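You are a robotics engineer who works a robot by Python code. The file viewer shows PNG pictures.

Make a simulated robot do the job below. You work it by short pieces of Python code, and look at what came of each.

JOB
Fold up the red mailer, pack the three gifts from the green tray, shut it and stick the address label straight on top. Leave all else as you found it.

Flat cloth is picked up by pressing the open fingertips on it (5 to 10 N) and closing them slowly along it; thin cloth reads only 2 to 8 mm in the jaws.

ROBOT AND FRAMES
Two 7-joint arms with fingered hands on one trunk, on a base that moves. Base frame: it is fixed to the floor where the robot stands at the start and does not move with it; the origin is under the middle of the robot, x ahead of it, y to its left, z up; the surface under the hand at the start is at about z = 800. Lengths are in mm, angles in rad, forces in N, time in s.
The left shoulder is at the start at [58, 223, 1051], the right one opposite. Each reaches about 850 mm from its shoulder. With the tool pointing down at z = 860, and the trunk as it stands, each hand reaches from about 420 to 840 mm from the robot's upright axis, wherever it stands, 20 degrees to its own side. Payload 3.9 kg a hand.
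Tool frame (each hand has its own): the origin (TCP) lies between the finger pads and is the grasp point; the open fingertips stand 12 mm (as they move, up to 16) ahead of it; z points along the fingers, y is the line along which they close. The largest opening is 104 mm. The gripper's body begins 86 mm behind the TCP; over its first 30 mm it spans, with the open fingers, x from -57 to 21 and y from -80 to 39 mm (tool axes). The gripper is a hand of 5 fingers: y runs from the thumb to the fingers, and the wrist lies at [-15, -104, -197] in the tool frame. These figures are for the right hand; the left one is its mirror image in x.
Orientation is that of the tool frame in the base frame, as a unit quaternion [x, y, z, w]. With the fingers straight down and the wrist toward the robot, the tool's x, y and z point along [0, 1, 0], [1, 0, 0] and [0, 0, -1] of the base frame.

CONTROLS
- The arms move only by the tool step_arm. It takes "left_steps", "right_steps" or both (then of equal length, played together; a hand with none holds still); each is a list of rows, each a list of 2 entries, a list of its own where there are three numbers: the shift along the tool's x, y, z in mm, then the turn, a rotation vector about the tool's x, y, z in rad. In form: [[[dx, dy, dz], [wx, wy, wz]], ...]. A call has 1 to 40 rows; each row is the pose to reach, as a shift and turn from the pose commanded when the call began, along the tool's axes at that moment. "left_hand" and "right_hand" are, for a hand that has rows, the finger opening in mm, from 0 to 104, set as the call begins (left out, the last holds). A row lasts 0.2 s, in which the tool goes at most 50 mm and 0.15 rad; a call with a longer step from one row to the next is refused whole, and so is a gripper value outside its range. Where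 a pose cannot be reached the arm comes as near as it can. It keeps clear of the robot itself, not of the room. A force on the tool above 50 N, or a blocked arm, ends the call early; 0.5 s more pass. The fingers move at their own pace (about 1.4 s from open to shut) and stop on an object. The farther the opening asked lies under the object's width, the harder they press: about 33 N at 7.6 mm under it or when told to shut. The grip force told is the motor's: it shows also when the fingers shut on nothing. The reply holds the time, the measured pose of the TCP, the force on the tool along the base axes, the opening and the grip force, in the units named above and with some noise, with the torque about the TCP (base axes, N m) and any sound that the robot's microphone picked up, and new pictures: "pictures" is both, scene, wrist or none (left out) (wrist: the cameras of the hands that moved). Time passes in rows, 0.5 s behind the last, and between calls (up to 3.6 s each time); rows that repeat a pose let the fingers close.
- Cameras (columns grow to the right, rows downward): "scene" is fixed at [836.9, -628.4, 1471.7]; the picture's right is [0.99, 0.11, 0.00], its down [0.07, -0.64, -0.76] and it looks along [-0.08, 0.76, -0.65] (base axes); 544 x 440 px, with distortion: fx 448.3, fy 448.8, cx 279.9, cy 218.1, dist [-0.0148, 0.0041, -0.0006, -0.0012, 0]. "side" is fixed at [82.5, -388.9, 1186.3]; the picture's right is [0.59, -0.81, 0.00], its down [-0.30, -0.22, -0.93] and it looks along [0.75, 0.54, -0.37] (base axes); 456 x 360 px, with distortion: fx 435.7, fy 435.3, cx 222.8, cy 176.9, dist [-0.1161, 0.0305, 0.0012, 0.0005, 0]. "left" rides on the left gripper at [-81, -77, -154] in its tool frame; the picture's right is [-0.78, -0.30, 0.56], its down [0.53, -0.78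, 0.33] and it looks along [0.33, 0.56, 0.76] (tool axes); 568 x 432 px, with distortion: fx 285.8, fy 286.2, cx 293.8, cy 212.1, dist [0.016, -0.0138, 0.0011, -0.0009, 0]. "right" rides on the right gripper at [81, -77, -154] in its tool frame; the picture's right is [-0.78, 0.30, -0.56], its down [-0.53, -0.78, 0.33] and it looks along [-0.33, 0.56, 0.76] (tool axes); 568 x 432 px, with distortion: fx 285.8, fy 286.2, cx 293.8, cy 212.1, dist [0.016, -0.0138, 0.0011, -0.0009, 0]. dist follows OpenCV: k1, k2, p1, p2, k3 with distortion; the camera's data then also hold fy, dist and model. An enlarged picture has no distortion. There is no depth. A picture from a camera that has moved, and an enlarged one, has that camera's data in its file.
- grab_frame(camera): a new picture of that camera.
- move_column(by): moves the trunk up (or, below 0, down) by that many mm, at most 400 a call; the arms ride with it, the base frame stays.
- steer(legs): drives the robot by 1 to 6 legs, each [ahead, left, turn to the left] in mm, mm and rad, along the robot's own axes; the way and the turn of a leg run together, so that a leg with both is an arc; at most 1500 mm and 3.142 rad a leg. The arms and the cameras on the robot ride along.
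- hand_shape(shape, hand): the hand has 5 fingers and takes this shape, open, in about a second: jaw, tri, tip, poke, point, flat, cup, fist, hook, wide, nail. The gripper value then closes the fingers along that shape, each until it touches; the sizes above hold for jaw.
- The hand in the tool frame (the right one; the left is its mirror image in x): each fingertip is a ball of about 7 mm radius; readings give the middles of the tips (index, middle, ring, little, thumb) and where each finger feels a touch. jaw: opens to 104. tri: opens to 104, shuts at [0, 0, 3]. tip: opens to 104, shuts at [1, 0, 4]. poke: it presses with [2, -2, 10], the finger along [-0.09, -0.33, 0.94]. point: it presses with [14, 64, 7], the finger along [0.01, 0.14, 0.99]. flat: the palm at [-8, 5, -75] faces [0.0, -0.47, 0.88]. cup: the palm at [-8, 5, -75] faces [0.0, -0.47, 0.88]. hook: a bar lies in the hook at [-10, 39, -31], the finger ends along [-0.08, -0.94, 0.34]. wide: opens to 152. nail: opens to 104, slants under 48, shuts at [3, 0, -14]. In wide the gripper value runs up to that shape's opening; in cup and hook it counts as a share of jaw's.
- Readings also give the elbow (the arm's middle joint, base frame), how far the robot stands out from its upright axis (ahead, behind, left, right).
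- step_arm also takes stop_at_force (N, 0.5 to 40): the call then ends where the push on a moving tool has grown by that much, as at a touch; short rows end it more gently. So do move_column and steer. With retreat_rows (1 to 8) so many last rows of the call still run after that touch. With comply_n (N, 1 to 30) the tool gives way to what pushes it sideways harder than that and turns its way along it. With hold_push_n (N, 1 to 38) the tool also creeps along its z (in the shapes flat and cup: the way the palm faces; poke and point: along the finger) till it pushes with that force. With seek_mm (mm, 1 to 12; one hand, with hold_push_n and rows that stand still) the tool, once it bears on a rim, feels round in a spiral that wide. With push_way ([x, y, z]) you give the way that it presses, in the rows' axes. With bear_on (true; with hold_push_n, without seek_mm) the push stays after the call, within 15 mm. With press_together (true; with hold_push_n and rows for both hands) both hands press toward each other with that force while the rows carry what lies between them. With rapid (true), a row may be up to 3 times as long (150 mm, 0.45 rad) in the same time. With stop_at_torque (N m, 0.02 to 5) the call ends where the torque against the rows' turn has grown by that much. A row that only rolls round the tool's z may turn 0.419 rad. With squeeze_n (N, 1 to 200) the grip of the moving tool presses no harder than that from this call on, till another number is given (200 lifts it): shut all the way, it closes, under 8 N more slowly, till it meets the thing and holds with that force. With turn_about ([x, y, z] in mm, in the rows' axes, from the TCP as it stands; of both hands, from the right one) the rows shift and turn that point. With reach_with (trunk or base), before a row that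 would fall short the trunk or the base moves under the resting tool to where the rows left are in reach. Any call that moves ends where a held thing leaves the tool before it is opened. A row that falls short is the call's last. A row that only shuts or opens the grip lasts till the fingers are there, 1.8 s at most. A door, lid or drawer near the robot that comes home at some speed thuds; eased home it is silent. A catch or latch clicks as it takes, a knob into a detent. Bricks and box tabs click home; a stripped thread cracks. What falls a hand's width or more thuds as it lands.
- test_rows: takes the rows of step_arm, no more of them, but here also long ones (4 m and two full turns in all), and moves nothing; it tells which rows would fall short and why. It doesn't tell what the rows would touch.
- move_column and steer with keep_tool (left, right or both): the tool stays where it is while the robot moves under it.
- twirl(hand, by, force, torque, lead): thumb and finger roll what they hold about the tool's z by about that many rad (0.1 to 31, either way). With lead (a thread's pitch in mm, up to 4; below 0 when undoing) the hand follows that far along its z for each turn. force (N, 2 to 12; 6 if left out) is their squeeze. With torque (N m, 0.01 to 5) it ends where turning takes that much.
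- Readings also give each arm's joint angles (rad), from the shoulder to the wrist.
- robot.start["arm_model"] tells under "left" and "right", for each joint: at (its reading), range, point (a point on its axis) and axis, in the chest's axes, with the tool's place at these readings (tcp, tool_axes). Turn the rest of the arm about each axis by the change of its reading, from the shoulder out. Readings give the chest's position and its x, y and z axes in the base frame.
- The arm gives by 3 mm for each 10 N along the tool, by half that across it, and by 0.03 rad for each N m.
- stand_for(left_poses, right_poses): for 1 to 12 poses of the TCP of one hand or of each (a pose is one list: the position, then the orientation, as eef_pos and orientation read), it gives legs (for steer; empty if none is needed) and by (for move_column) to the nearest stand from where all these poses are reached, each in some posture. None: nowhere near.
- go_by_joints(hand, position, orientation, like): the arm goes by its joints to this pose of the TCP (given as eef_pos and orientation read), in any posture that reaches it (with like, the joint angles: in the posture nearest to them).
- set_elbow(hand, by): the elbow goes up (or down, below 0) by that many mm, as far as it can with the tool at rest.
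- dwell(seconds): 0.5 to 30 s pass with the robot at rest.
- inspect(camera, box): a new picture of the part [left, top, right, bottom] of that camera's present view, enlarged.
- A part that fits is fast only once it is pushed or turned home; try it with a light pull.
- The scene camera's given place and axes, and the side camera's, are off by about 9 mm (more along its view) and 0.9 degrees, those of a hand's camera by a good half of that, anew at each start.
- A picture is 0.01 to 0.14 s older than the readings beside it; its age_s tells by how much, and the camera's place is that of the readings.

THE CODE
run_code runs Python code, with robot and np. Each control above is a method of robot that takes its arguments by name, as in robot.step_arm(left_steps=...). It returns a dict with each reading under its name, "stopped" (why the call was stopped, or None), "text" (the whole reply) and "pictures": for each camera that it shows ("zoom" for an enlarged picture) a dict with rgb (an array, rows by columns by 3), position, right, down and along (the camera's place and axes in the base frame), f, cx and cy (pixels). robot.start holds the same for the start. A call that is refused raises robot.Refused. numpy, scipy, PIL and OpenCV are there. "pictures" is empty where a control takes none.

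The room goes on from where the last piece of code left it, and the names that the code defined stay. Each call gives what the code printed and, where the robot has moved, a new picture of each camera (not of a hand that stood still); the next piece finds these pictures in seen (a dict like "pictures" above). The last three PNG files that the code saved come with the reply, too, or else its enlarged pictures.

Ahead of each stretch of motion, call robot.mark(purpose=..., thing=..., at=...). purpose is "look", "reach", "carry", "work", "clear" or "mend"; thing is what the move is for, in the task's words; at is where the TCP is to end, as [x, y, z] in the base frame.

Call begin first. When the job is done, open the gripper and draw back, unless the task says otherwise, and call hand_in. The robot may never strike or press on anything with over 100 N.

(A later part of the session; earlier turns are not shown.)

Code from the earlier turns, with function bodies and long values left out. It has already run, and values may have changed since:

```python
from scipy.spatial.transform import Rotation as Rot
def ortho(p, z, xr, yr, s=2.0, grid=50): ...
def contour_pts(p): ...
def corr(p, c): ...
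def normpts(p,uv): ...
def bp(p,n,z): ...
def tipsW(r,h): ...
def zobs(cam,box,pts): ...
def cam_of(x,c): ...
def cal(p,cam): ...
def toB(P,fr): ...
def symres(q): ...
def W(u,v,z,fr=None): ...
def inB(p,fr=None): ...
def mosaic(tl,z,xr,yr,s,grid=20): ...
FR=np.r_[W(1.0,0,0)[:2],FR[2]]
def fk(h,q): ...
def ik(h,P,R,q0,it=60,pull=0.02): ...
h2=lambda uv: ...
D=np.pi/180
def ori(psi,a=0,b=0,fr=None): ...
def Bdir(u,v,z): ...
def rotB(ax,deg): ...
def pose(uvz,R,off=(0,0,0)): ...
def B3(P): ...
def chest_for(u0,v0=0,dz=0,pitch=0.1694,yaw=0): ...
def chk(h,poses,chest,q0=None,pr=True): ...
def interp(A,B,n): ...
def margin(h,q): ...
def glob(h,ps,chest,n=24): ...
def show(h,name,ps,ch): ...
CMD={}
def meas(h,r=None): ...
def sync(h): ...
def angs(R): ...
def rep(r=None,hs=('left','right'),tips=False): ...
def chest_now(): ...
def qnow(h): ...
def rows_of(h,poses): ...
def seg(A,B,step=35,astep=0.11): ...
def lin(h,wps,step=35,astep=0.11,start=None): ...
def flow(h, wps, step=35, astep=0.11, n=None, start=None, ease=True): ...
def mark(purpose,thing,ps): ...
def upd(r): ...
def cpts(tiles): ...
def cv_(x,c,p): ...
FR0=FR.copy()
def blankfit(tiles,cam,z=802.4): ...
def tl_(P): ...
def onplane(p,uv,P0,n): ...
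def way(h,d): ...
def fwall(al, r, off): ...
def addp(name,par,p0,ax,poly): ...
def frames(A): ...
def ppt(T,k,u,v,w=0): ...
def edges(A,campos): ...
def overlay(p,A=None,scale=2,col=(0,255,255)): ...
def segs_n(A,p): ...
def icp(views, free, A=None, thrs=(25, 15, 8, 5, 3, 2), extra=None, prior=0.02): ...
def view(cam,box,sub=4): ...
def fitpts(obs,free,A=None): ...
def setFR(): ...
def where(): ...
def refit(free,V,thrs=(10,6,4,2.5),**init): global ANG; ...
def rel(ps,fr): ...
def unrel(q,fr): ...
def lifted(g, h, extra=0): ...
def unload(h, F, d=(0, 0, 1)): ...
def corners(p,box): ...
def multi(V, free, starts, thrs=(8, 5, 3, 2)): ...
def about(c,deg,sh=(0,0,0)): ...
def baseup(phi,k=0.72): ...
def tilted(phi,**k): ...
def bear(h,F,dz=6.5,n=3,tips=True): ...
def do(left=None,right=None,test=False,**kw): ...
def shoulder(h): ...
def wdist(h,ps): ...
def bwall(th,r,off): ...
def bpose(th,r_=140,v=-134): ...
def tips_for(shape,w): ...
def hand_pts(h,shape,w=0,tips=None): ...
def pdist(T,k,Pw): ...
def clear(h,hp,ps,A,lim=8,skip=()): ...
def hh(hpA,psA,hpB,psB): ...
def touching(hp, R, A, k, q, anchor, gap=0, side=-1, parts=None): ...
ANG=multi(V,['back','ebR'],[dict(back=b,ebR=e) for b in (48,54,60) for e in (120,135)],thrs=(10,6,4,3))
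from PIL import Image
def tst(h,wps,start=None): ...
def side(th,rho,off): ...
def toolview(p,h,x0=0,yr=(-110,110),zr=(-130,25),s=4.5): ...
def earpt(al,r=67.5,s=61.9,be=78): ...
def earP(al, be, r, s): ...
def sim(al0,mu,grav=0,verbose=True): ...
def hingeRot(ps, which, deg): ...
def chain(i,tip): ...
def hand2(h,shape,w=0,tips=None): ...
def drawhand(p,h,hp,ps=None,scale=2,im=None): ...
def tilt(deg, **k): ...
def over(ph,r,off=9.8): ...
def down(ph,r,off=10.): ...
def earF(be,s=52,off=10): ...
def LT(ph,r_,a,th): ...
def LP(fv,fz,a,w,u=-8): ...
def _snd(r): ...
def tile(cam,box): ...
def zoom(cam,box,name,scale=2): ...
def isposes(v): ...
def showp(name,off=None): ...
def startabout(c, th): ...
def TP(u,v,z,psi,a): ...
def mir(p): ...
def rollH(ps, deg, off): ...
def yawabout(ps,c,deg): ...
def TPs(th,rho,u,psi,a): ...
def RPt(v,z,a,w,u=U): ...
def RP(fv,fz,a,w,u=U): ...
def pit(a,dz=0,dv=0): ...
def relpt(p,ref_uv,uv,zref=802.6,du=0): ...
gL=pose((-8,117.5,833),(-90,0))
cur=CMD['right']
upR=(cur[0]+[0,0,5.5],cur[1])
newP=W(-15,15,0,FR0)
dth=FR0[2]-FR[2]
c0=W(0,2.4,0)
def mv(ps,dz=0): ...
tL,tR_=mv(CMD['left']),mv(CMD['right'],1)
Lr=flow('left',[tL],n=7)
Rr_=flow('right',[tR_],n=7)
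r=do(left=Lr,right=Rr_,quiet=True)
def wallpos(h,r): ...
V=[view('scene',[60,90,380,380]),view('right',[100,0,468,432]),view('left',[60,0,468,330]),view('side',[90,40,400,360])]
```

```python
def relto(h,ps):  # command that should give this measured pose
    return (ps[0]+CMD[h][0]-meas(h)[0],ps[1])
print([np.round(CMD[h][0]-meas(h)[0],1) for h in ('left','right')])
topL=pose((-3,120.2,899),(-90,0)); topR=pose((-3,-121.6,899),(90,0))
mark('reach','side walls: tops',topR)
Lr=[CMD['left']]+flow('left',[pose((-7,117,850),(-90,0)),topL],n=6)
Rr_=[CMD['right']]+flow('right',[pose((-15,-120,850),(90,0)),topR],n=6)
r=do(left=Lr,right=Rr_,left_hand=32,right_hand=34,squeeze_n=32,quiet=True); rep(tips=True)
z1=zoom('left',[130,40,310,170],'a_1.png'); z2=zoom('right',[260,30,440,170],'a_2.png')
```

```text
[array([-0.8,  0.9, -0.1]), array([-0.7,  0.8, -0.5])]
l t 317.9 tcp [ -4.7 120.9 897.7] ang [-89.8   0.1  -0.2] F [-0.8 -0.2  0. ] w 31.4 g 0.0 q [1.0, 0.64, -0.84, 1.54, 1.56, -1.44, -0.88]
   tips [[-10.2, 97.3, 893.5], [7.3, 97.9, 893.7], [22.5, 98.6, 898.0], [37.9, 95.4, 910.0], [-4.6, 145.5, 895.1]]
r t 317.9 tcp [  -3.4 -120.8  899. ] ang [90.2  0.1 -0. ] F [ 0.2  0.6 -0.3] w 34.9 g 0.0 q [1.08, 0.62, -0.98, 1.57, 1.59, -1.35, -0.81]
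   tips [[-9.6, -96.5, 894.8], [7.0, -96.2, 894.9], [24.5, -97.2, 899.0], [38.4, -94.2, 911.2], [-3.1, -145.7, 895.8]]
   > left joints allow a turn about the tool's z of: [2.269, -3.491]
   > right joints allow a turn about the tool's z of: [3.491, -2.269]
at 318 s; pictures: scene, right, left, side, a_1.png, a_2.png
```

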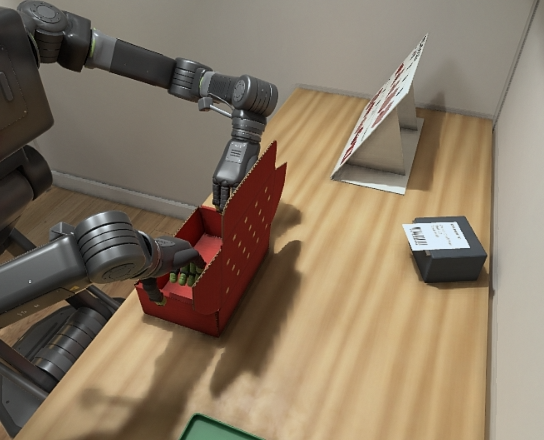

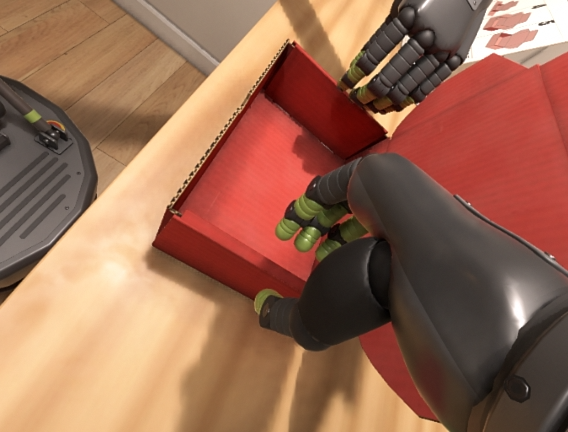

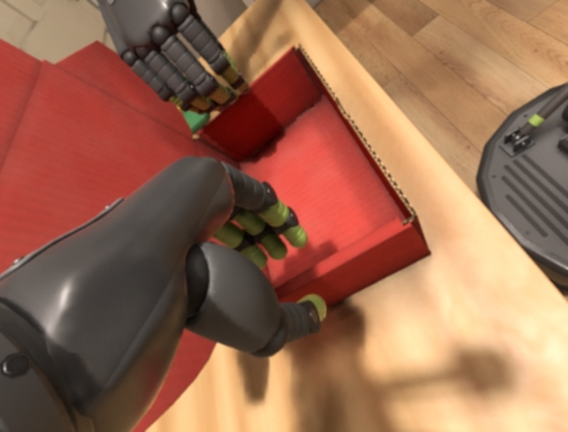

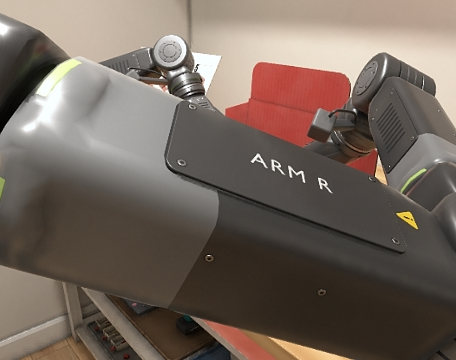

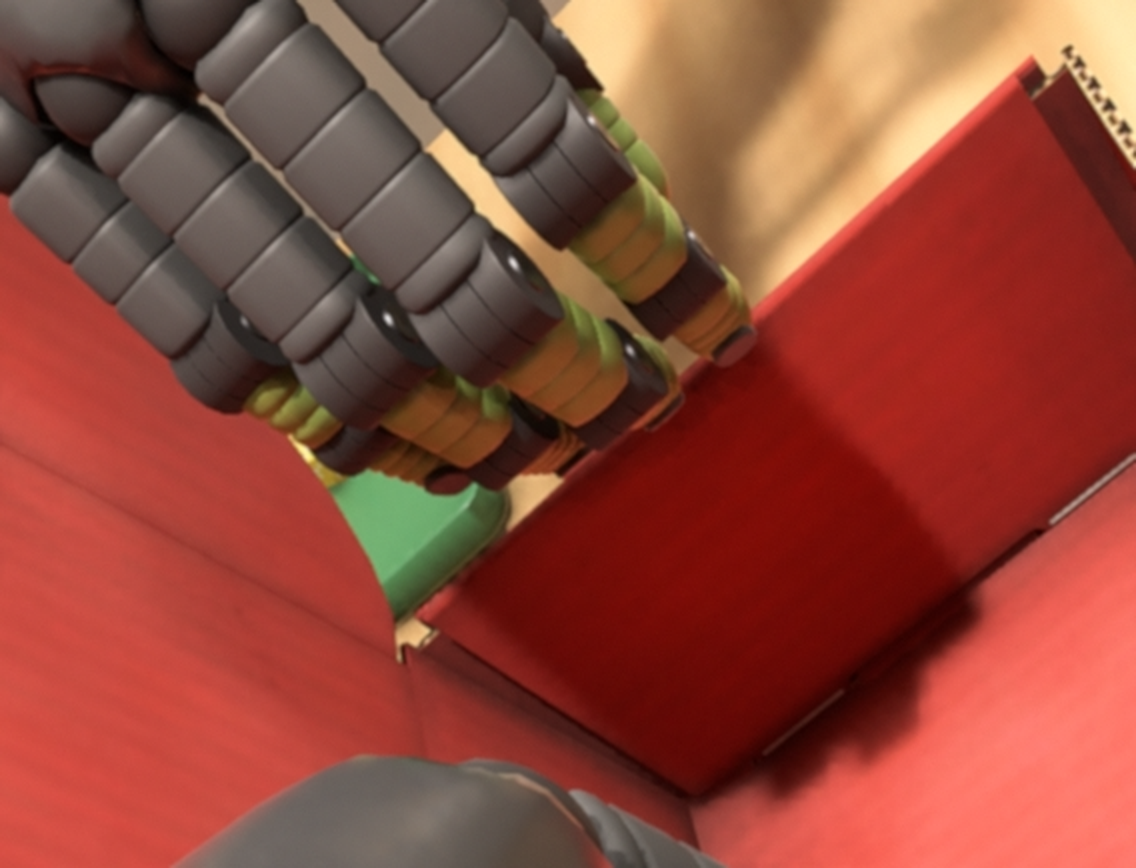

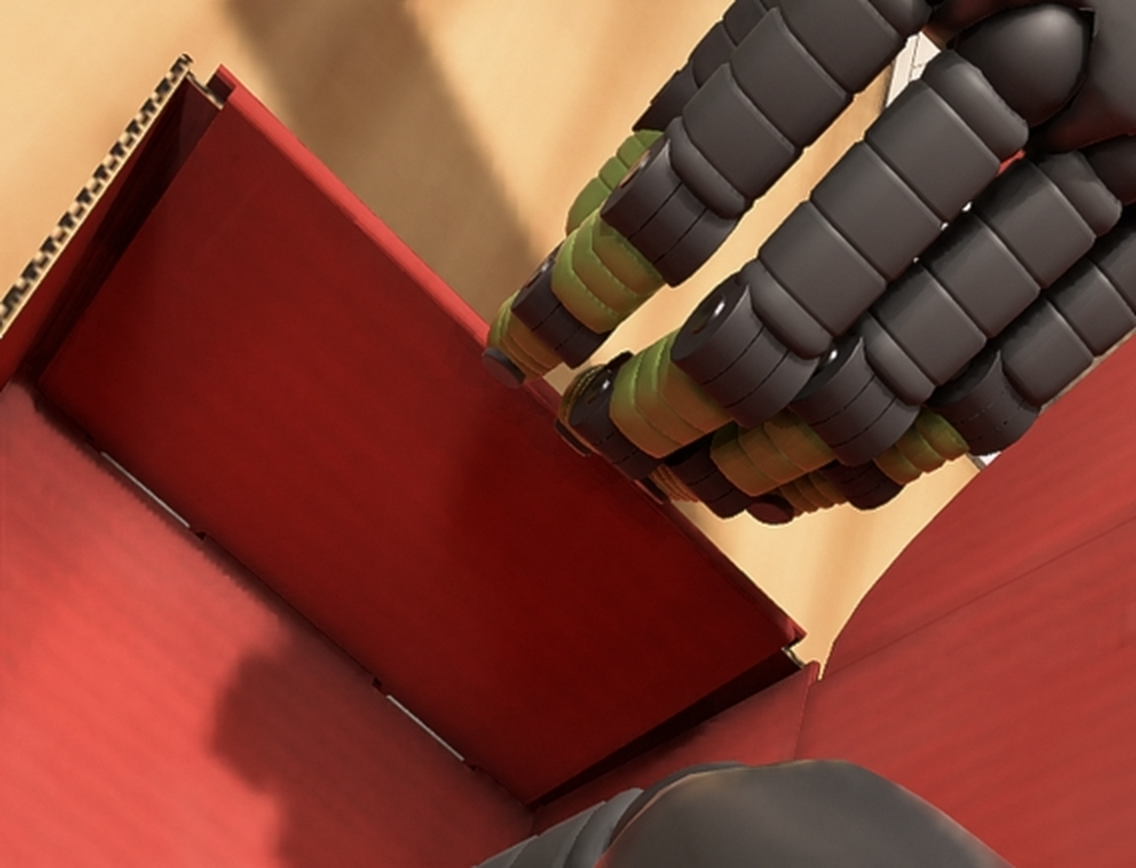

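```python
mark('work','side walls: press tabs home',topR)
dn=lambda ps,d:(ps[0]+[0,0,-d],ps[1])
r=do(left=[dn(topL,d) for d in (0,0,1,3)],right=[dn(topR,d) for d in (0,0,1,3)],left_hand=0,right_hand=0,quiet=True); rep(tips=True)
cl,cr=CMD['left'],CMD['right']
ds=(4,7,9,11,12,12,12,12,12)
r=do(left=[dn(cl,d) for d in ds],right=[dn(cr,d) for d in ds],hold_push_n=25,quiet=True); rep(tips=True)
z1=zoom('left',[215,105,295,165],'a_1.png'); z2=zoom('right',[270,95,350,155],'a_2.png'); z3=zoom('scene',[120,190,260,340],'a_3.png')
```

```text
l t 324.1 tcp [ -2.8 120.5 896.2] ang [-89.8   0.1  -0.2] F [ 0.1 -0.2 -0.1] w 0.0 g 32.8 q [1.0, 0.64, -0.85, 1.54, 1.56, -1.44, -0.88]
   tips [[-9.2, 119.4, 893.5], [8.7, 118.8, 893.6], [24.7, 116.2, 894.5], [39.4, 115.7, 908.7], [-2.1, 111.3, 898.1]]
r t 324.1 tcp [  -3.4 -120.9  895.1] ang [90.2  0.   0. ] F [-0.5 -0.  -1. ] w 0.0 g 31.8 q [1.07, 0.62, -0.98, 1.56, 1.58, -1.34, -0.81]
   tips [[-9.9, -123.0, 893.1], [8.5, -119.9, 891.9], [24.5, -117.8, 894.9], [38.0, -115.5, 906.9], [-1.7, -110.9, 899.1]]
   > left joints allow a turn about the tool's z of: [2.269, -3.491]
   > right joints allow a turn about the tool's z of: [3.491, -2.269]
l t 326.3 tcp [ -4.5 116.3 887.5] ang [-89.9  -0.4   0.5] F [ 0.5 -1.7 23.3] w 0.0 g 32.0 q [0.98, 0.63, -0.85, 1.53, 1.55, -1.41, -0.91]
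   tips [[-10.8, 118.0, 886.7], [5.8, 115.7, 884.4], [23.1, 112.0, 886.2], [37.5, 111.5, 900.6], [-4.5, 107.3, 890.6]]
r t 326.3 tcp [  -4.8 -121.9  882.6] ang [90.  -0.6 -0.8] F [-2.  -3.6 25.6] w 0.0 g 32.2 q [1.04, 0.61, -0.98, 1.54, 1.57, -1.31, -0.85]
   tips [[-10.4, -127.6, 882.6], [5.4, -125.6, 884.2], [22.4, -121.4, 885.1], [36.4, -116.8, 895.1], [-3.5, -109.5, 886.3]]
   > left_mean force: [-0.99, -1.14, 25.41]
   > right_mean force: [-1.22, -2.94, 22.97]
   > right_touch: [-, -, [-23.7, 2.5, 4.0], -, -]
   > left joints allow a turn about the tool's z of: [2.269, -3.491]
   > right joints allow a turn about the tool's z of: [3.491, -2.269]
   > heard: click, click
at 326 s; pictures: scene, right, left, side, a_1.png, a_2.png, a_3.png
```

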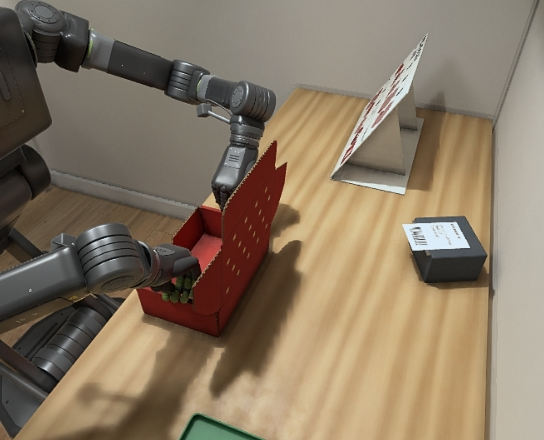

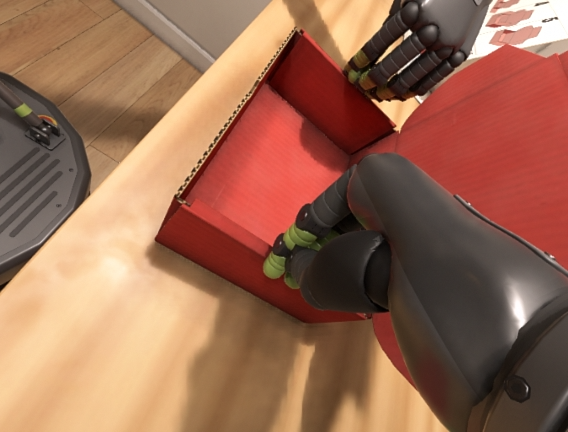

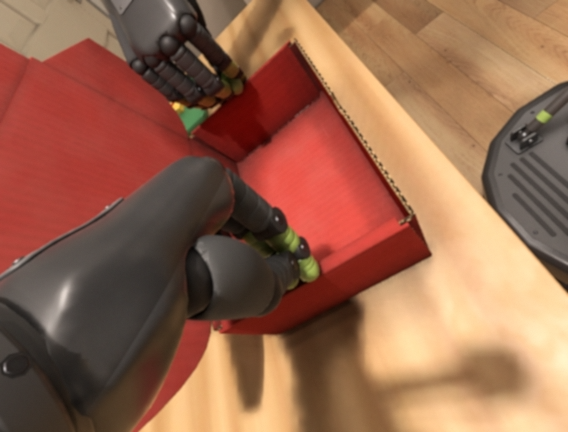

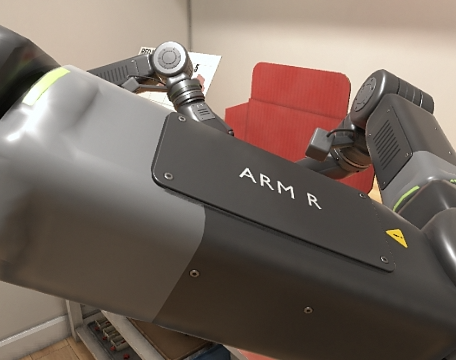

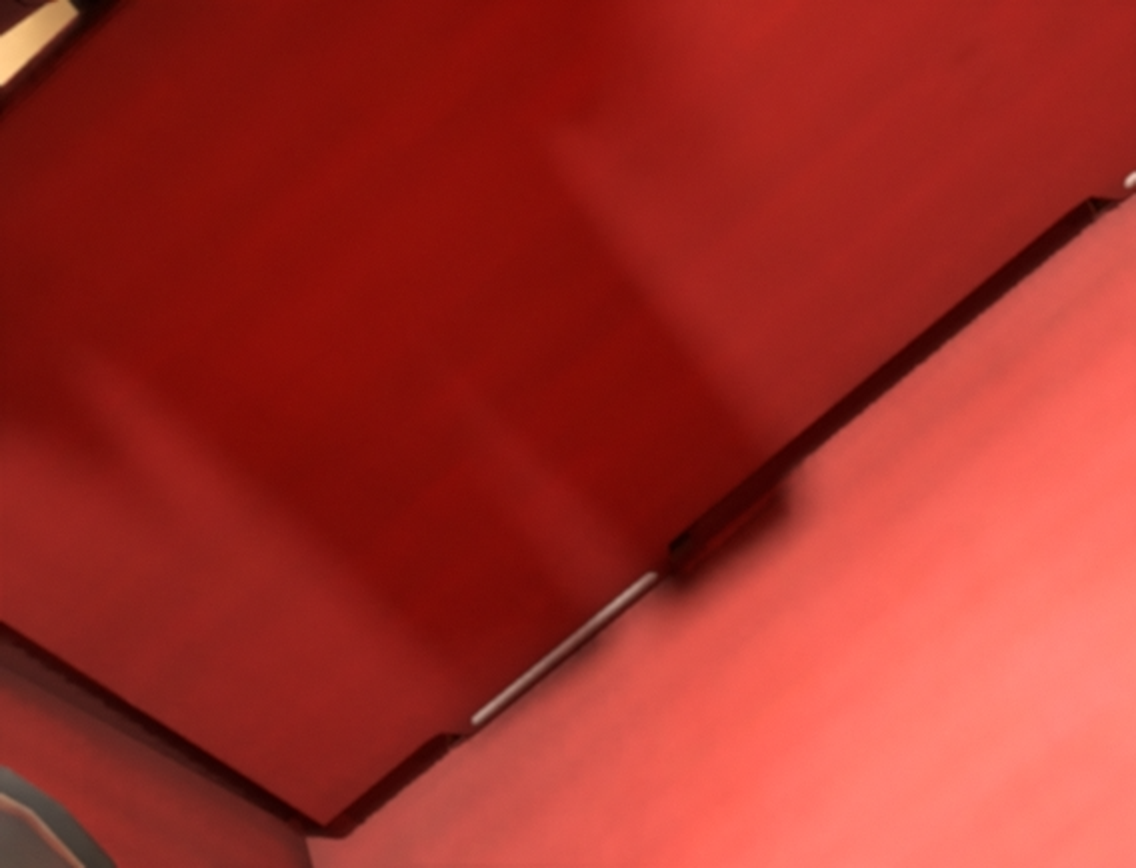

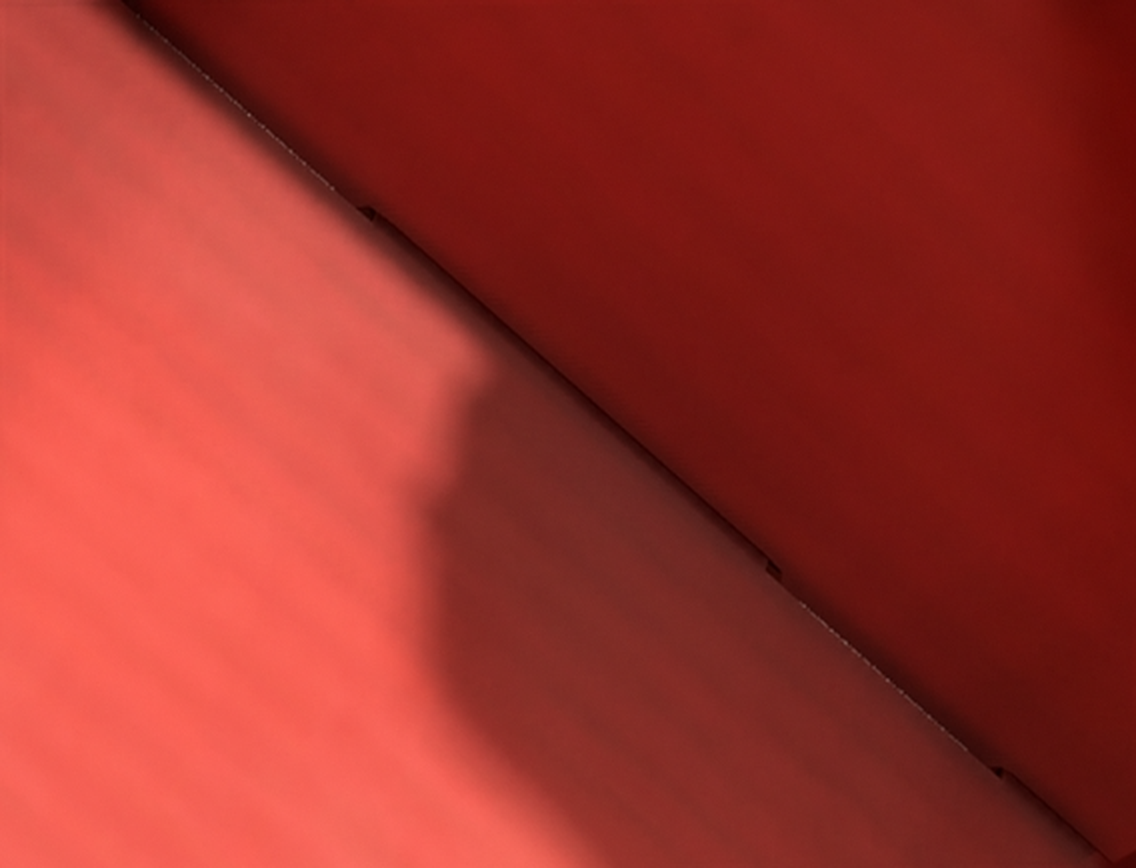

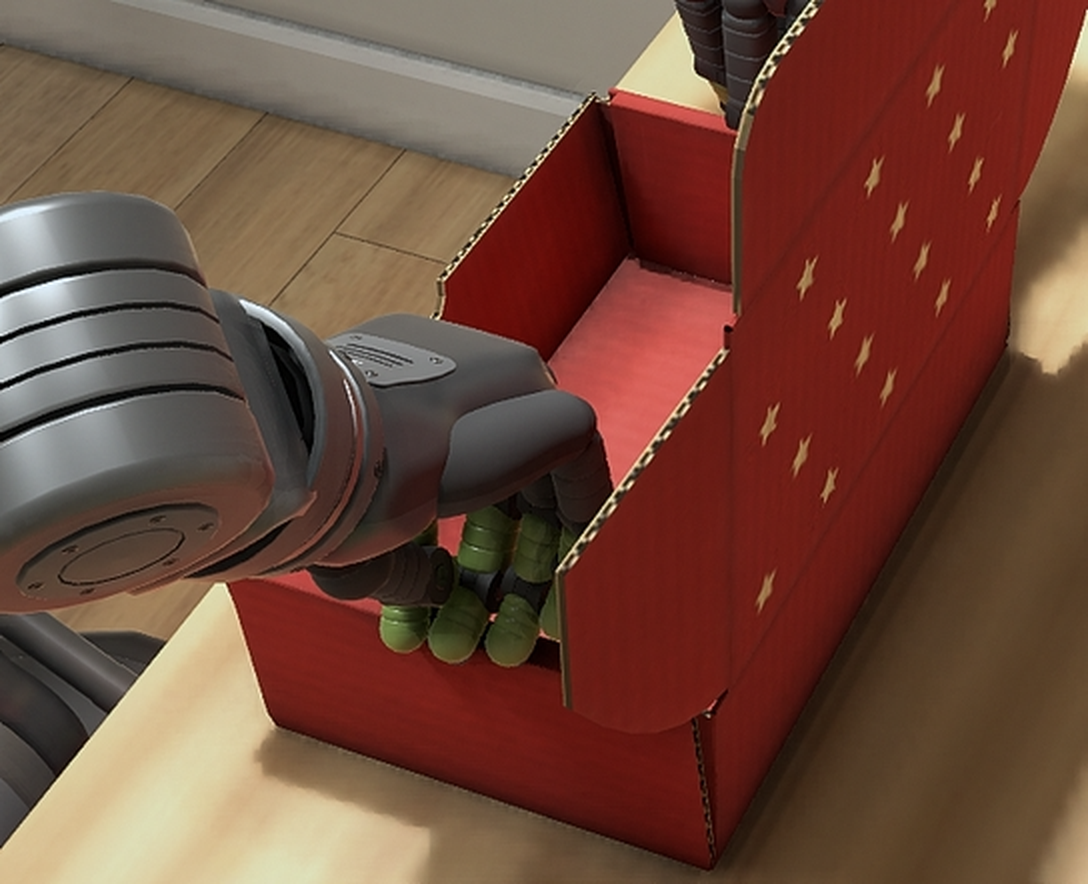

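```python
topR2=pose((-3,-112.5,893),(90,0))
mark('work','right side wall: press tabs home',topR2)
cur=CMD['right']
r=do(right=[(cur[0]+[0,0,6],cur[1]),pose((-3.5,-119,895),(90,0)),topR2,topR2],quiet=True); rep(hs=['right'],tips=True)
ds=(3,6,8,10,11,11,11,11,11)
r=do(right=[dn(topR2,d) for d in ds],hold_push_n=25,quiet=True); rep(tips=True)
z1=zoom('left',[215,105,295,165],'a_1.png')
```

```text
r t 327.4 tcp [  -2.9 -118.5  883. ] ang [89.5  0.8  0.5] F [ -1.6 -14.5   9.8] w 0.0 g 32.0 q [1.06, 0.59, -0.99, 1.52, 1.56, -1.34, -0.82]
   tips [[-9.3, -125.0, 882.8], [6.4, -123.8, 885.2], [24.1, -120.8, 884.8], [38.6, -113.4, 894.4], [-1.8, -107.7, 886.3]]
   > right_touch: [[3.3, 2.0, -3.1], -, [-24.4, 2.5, 3.3], -, -]
   > right joints allow a turn about the tool's z of: [3.491, -2.269]
l t 329.4 tcp [ -4.3 116.3 887.3] ang [-89.9  -0.4   0.4] F [-1.5  0.4 23.1] w 0.0 g 32.2 q [0.98, 0.62, -0.85, 1.52, 1.55, -1.42, -0.91]
   tips [[-10.8, 119.1, 886.4], [5.3, 117.2, 885.5], [23.3, 111.9, 885.9], [37.8, 111.5, 900.3], [-4.3, 107.2, 890.4]]
r t 329.4 tcp [  -3.6 -117.5  882.1] ang [89.6  0.5 -0.1] F [ -6.1 -15.2  24.7] w 0.0 g 31.8 q [1.05, 0.59, -0.99, 1.52, 1.55, -1.33, -0.82]
   tips [[-9.0, -125.3, 883.1], [6.3, -124.2, 884.9], [22.2, -119.9, 885.2], [37.8, -112.3, 893.9], [-0.3, -106.5, 886.3]]
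   > left_mean force: [-1.5, 0.41, 23.35]
   > right_mean force: [-10.11, -13.72, 26.16]
   > right_touch: [[1.6, -0.8, -1.1], -, [-24.1, 1.7, 1.5], -, -]
   > right joints allow a turn about the tool's z of: [3.491, -2.269]
at 329 s; pictures: scene, right, side, a_1.png
```

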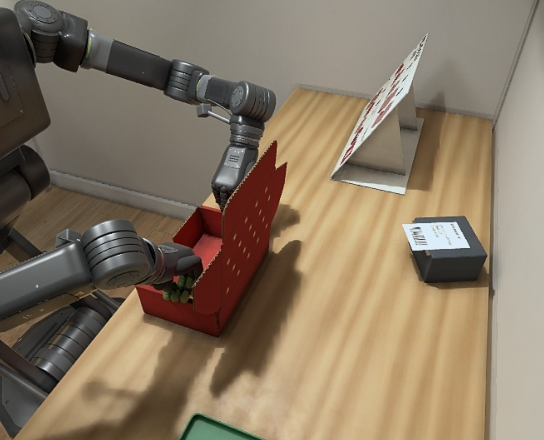

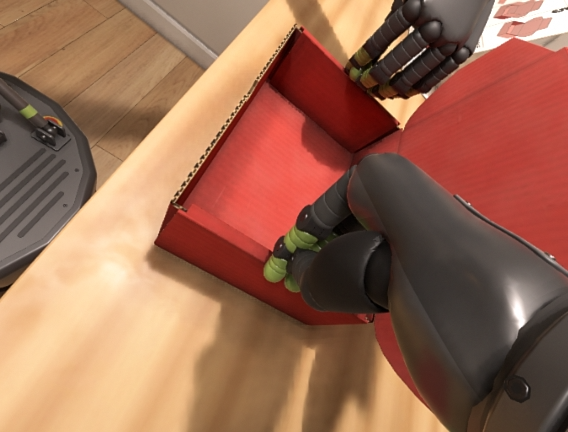

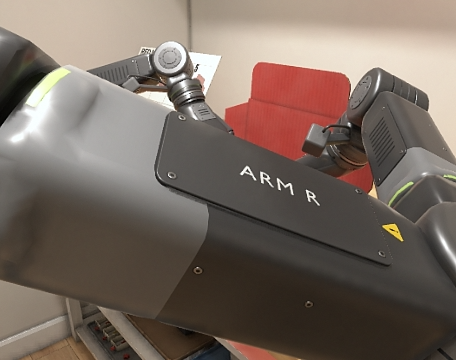

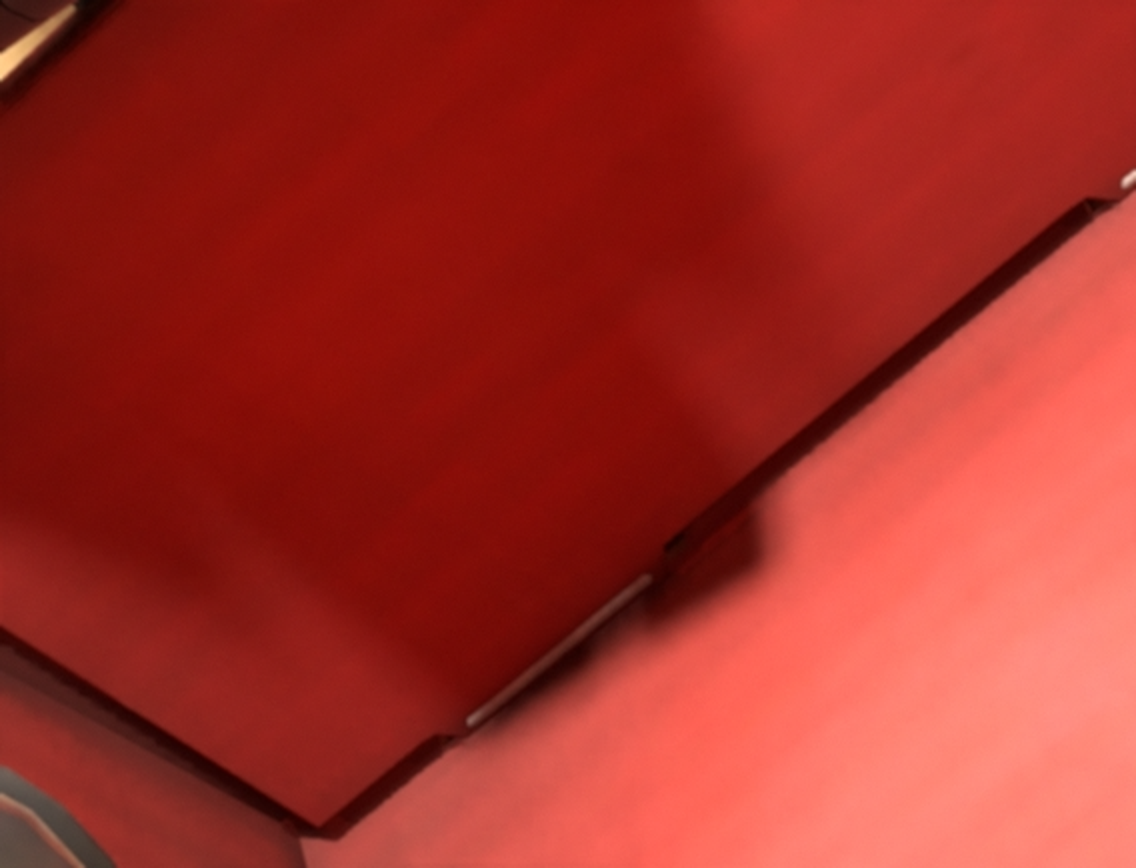

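```python
cur=CMD['right']
mark('mend','right side wall: press tabs home',topR2)
r=do(right=[(cur[0]+[0,0,12]+Bdir(0,-3,0),cur[1]),(cur[0]+[0,0,25]+Bdir(0,-3,0),cur[1]),(cur[0]+[0,0,26]+Bdir(0,-1,0),cur[1])],quiet=True); rep(hs=['right'],tips=True)
sync('right')
tips=B3(tipsW(r,'right')); tcp=B3(meas('right')[0]); off=tips[:2,1].mean()-tcp[1]
topR2=pose((-3,-115.3-off,891),(90,0)); print(off,np.round(B3(topR2[0]),1))
r=do(right=interp(CMD['right'],topR2,2),quiet=True); rep(hs=['right'],tips=True)
```

```text
r t 331.0 tcp [  -1.6 -112.9  895.9] ang [89.9  0.7  0.8] F [-0.2 -0.8  0.8] w 0.0 g 32.0 q [1.08, 0.58, -0.98, 1.52, 1.57, -1.36, -0.8]
   tips [[-6.2, -117.1, 895.6], [9.5, -117.8, 898.1], [26.7, -109.7, 896.4], [40.0, -107.5, 907.0], [1.1, -101.2, 901.1]]
   > right_touch: [-, -, [-24.7, 3.8, 8.1], -, -]
   > right joints allow a turn about the tool's z of: [3.491, -2.269]
-4.546172851863389 [  -3.  -110.8  891. ]
r t 331.8 tcp [  -3.  -109.   889.7] ang [89.9 -0.3  0. ] F [0.1 0.1 0.3] w 0.0 g 32.2 q [1.06, 0.58, -0.98, 1.53, 1.56, -1.34, -0.81]
   tips [[-7.6, -113.2, 889.3], [8.0, -113.9, 892.0], [25.2, -105.9, 890.6], [38.4, -103.9, 901.5], [-0.4, -97.4, 895.2]]
   > right_touch: [-, -, [-24.1, 1.4, 8.4], -, -]
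   > right joints allow a turn about the tool's z of: [3.491, -2.269]
at 332 s; pictures: scene, right, side
```

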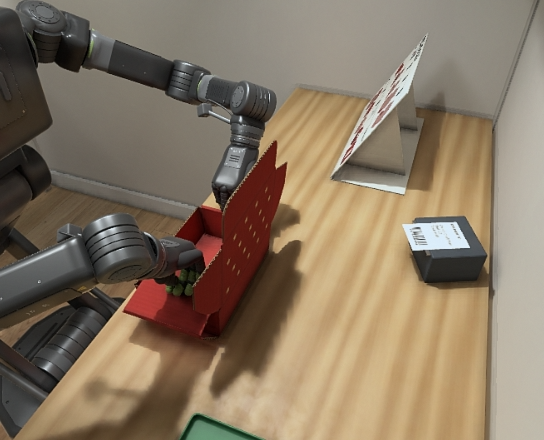

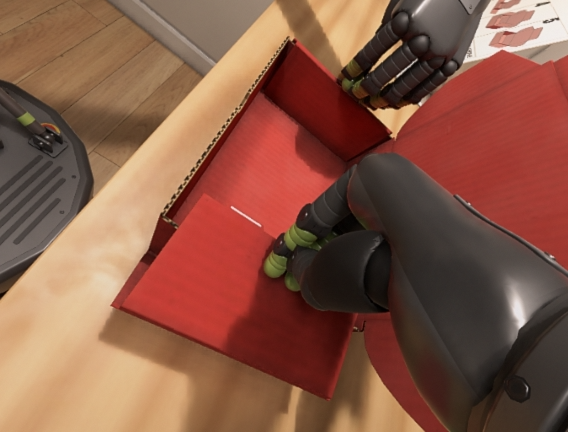

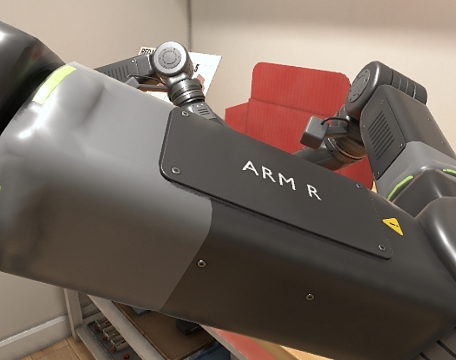

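```python
V=[view('scene',[100,200,280,370]),view('right',[80,100,468,432]),view('left',[100,0,468,330])]
A=multi(V,['x','y','th','outR','strR','innR'],[dict(outR=o,strR=s,innR=i,efR=82,ebR=82) for o,s,i in ((60,55,55),(50,60,60),(55,50,70),(65,55,60),(45,60,65))])
refit(['x','y','th','outR','strR','innR','front','back'],V,thrs=(5,3,2),efR=82,ebR=82,**{k:A[k] for k in ('x','y','th','outR','strR','innR')})
for i,n in ((0,'a_1.png'),(1,'a_2.png'),(2,'a_3.png')): Image.fromarray(overlay(V[i][0])).save(n)
rep(tips=True)
```

```text
fit: {'x': 637.9, 'y': -41.4, 'th': -15.2, 'outR': 51.8, 'strR': 40.1, 'innR': 77.2, 'front': 86.0, 'back': 83.8} pts [131, 158, 149] rms 0.81
blank in start frame [-11.7  14.4] turn -0.3
l t 331.8 tcp [ -5.7 118.1 887.7] ang [-89.9  -0.3   0.3] F [-4.4 -0.1 25.4] w 0.0 g 32.2 q [0.98, 0.63, -0.85, 1.53, 1.55, -1.42, -0.9]
   tips [[-12.3, 120.9, 886.9], [3.8, 119.0, 885.8], [21.8, 113.8, 886.3], [36.3, 113.2, 900.6], [-5.7, 109.0, 890.7]]
r t 331.8 tcp [  -4.7 -107.5  889.7] ang [89.9 -0.3  0. ] F [0.1 0.1 0.3] w 0.0 g 32.2 q [1.06, 0.58, -0.98, 1.53, 1.56, -1.34, -0.81]
   tips [[-9.3, -111.7, 889.3], [6.3, -112.5, 892.0], [23.5, -104.4, 890.6], [36.7, -102.3, 901.5], [-2.1, -96.0, 895.2]]
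   > right_touch: [-, -, [-24.1, 1.4, 8.4], -, -]
   > right joints allow a turn about the tool's z of: [3.491, -2.269]
at 332 s; pictures: a_1.png, a_2.png, a_3.png
```

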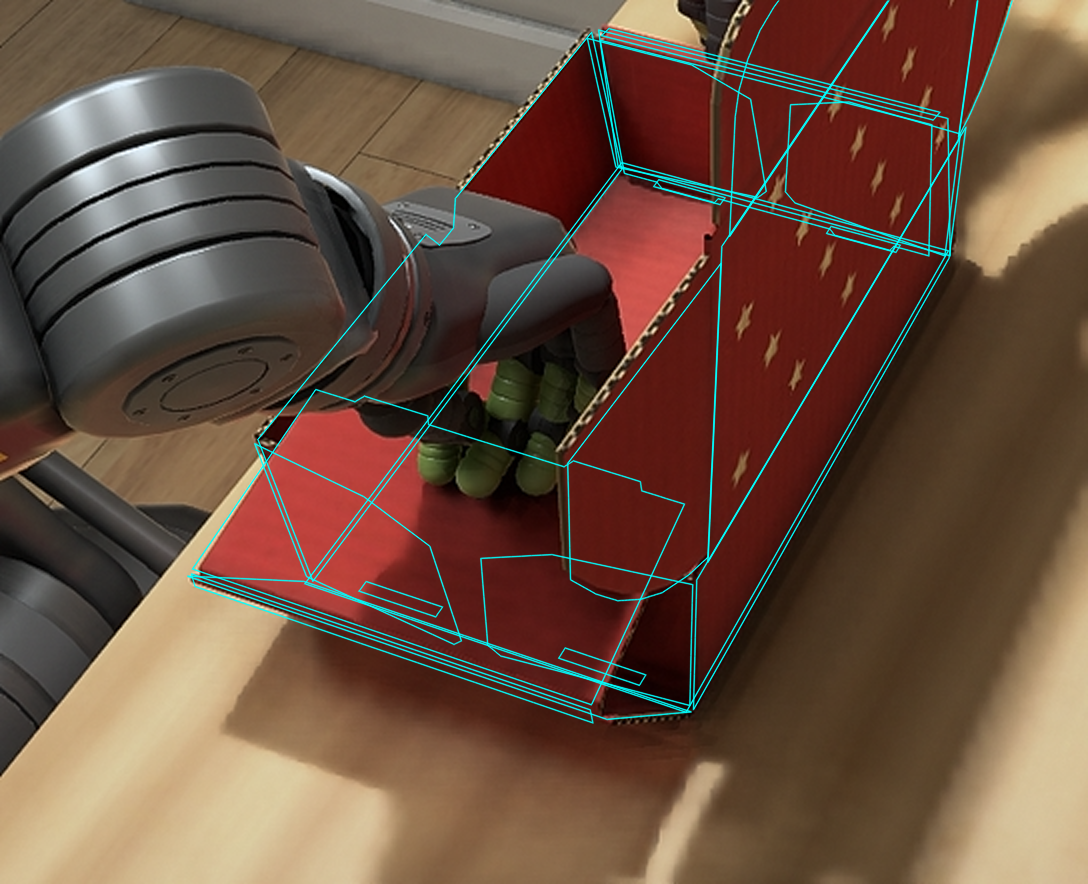

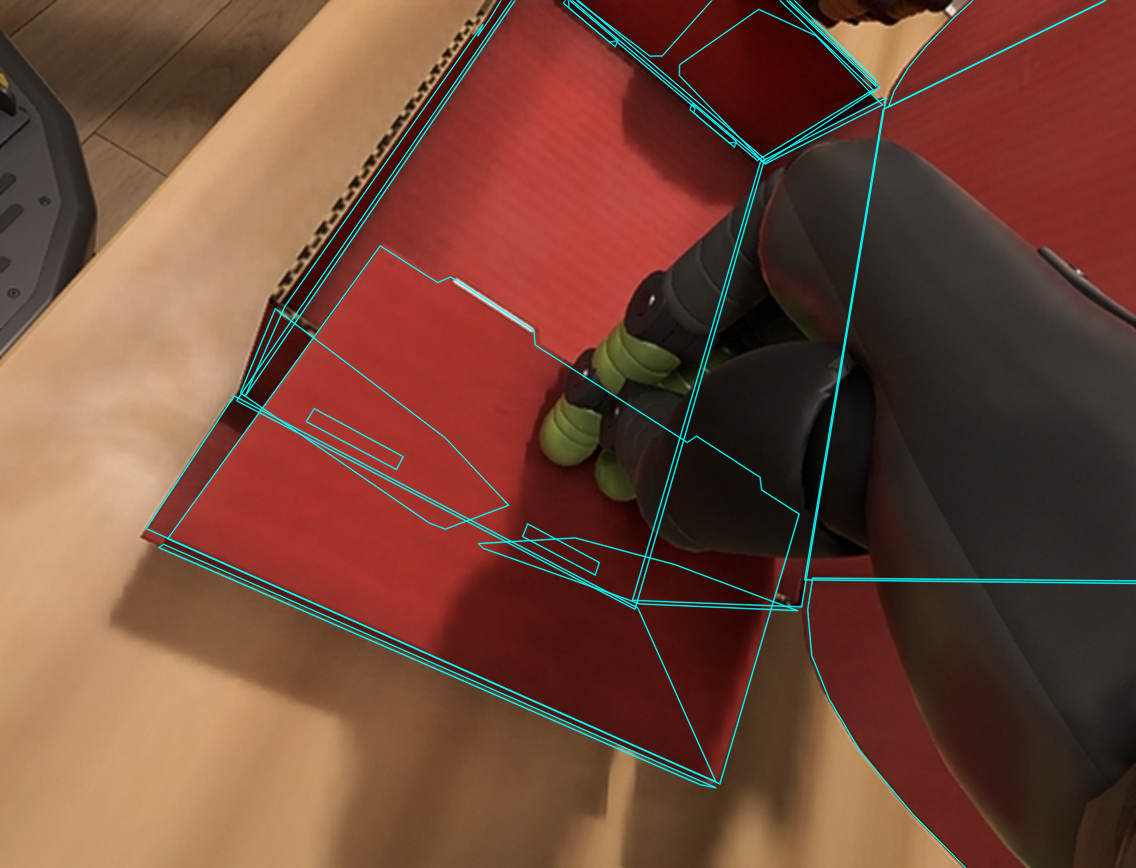

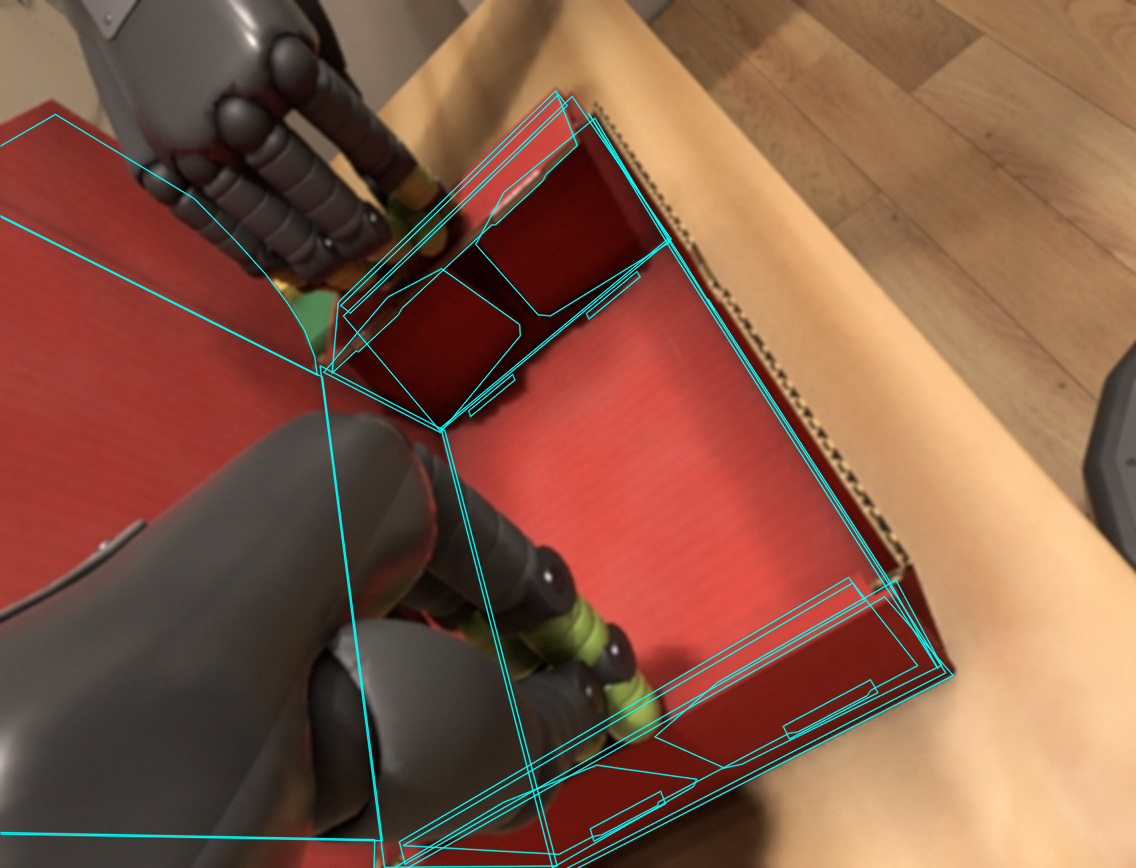

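```python
U=-12; w=55
def RPy(fv,fz,a,y): return pose((U+11,fv,fz),(90,a),(-11,y,4.2))
rows=[RPy(-114,894,a,y) for a,y in ((0,3),(-2,12),(-5,21),(-8,29),(-11,34.8),(-14,34.8))]
print([np.round(B3(q[0])).tolist() for q in rows])
mark('mend','right side wall: fold up again',rows[-1])
r=do(right=rows,right_hand=w,quiet=True); rep(hs=['right'],tips=True)
def thumbOn(th,rho,a): v,z=side(th,rho,9.6); return RPt(-v,z,a,w,U)
wp=[RP(-116,892,-28,w,U),thumbOn(56,68,-35),thumbOn(70,67,-20),thumbOn(82,66,-8),thumbOn(90,66,1)]
rows=flow('right',wp,step=11,astep=0.07)
for q in rows: print(np.round(B3(q[0]+q[1].apply([0,-w/2-8,2.7]))),np.round(B3(q[0]+q[1].apply([-11,w/2+7.3,4.2]))),angs(q[1]))
if not r['stopped']: r=do(right=rows,quiet=True); rep(tips=True)
V=[view('scene',[100,200,280,370]),view('right',[80,100,468,432]),view('left',[100,0,468,330])]
refit(['x','y','th','outR','strR','innR'],V,thrs=(6,4,3,2),efR=89,ebR=89,outR=89,strR=40,innR=77)
for i,n in ((0,'a_1.png'),(1,'a_2.png')): Image.fromarray(overlay(V[i][0])).save(n)
```

```text
[[-12.0, -117.0, 898.0], [-12.0, -126.0, 898.0], [-12.0, -135.0, 896.0], [-12.0, -143.0, 894.0], [-12.0, -149.0, 891.0], [-12.0, -149.0, 890.0]]
r t 334.3 tcp [ -11.3 -149.   888.9] ang [ 90.1 -13.9  -0.2] F [ 0.2 -0.6  0.2] w 18.2 g 0.1 q [0.9, 0.72, -0.81, 1.53, 1.79, -1.27, -1.05]
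   tips [[-17.2, -150.2, 892.6], [-0.2, -150.7, 896.8], [16.0, -114.9, 897.2], [31.6, -116.1, 909.8], [-10.0, -140.6, 900.4]]
   > right joints allow a turn about the tool's z of: [3.491, -2.269]
[ -12. -182.  876.] [  -1. -114.  894.] [ 90.  -15.8   0. ]
[ -12. -181.  871.] [  -1. -115.  893.] [ 90.  -19.5   0. ]
[ -12. -180.  866.] [  -1. -115.  893.] [ 90.  -23.2   0. ]
[ -12. -179.  862.] [  -1. -116.  892.] [ 90.  -26.9   0. ]
[ -12. -176.  857.] [  -1. -114.  891.] [ 90.  -30.5   0. ]
[ -12. -168.  853.] [  -1. -109.  891.] [ 90.  -34.2   0. ]
[ -12. -164.  854.] [  -1. -104.  890.] [ 90.  -32.1   0. ]
[ -12. -161.  856.] [ -1. -98. 888.] [ 90.  -28.4   0. ]
[ -12. -157.  858.] [ -1. -93. 886.] [ 90.  -24.7   0. ]
[ -12. -154.  860.] [ -1. -88. 884.] [ 90.  -21.1  -0. ]
[ -12. -150.  862.] [ -1. -82. 882.] [ 90.  -17.4   0. ]
[ -12. -146.  864.] [ -1. -77. 879.] [ 90.  -13.7  -0. ]
[ -12. -142.  865.] [ -1. -72. 875.] [ 90. -10.   0.]
[ -12. -138.  866.] [ -1. -68. 872.] [90.  -6.4  0. ]
[ -12. -134.  867.] [ -1. -64. 868.] [90.  -2.7  0. ]
[ -12. -131.  867.] [ -1. -61. 866.] [90.  -0.1  0. ]
[ -12. -130.  867.] [ -1. -60. 865.] [90.  1.  0.]
l t 338.1 tcp [ -5.7 117.7 887.6] ang [-89.7  -0.3   0.5] F [-0.3 -0.2 24.5] w 0.0 g 32.1 q [0.98, 0.63, -0.85, 1.53, 1.55, -1.42, -0.91]
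   tips [[-12.3, 120.5, 886.7], [3.8, 118.7, 885.8], [21.8, 113.4, 886.3], [36.3, 113.0, 900.7], [-5.7, 108.6, 890.6]]
r t 338.1 tcp [-10.7 -96.9 879.3] ang [90.1  0.1 -0.1] F [-1.  -7.6 19.3] w 20.5 g 0.0 q [1.05, 0.57, -1.02, 1.54, 1.54, -1.3, -0.79]
   tips [[-16.6, -98.0, 885.1], [0.9, -95.3, 887.6], [16.7, -61.8, 879.0], [32.2, -60.0, 891.5], [-10.2, -87.3, 887.4]]
   > right joints allow a turn about the tool's z of: [2.094, -2.269]
fit: {'x': 641.4, 'y': -40.2, 'th': -15.3, 'outR': 86.8, 'strR': 53.2, 'innR': 66.7} pts [51, 71, 116] rms 0.90
blank in start frame [-8.6 16.5] turn -0.3
at 339 s; pictures: scene, right, side, a_1.png, a_2.png
```

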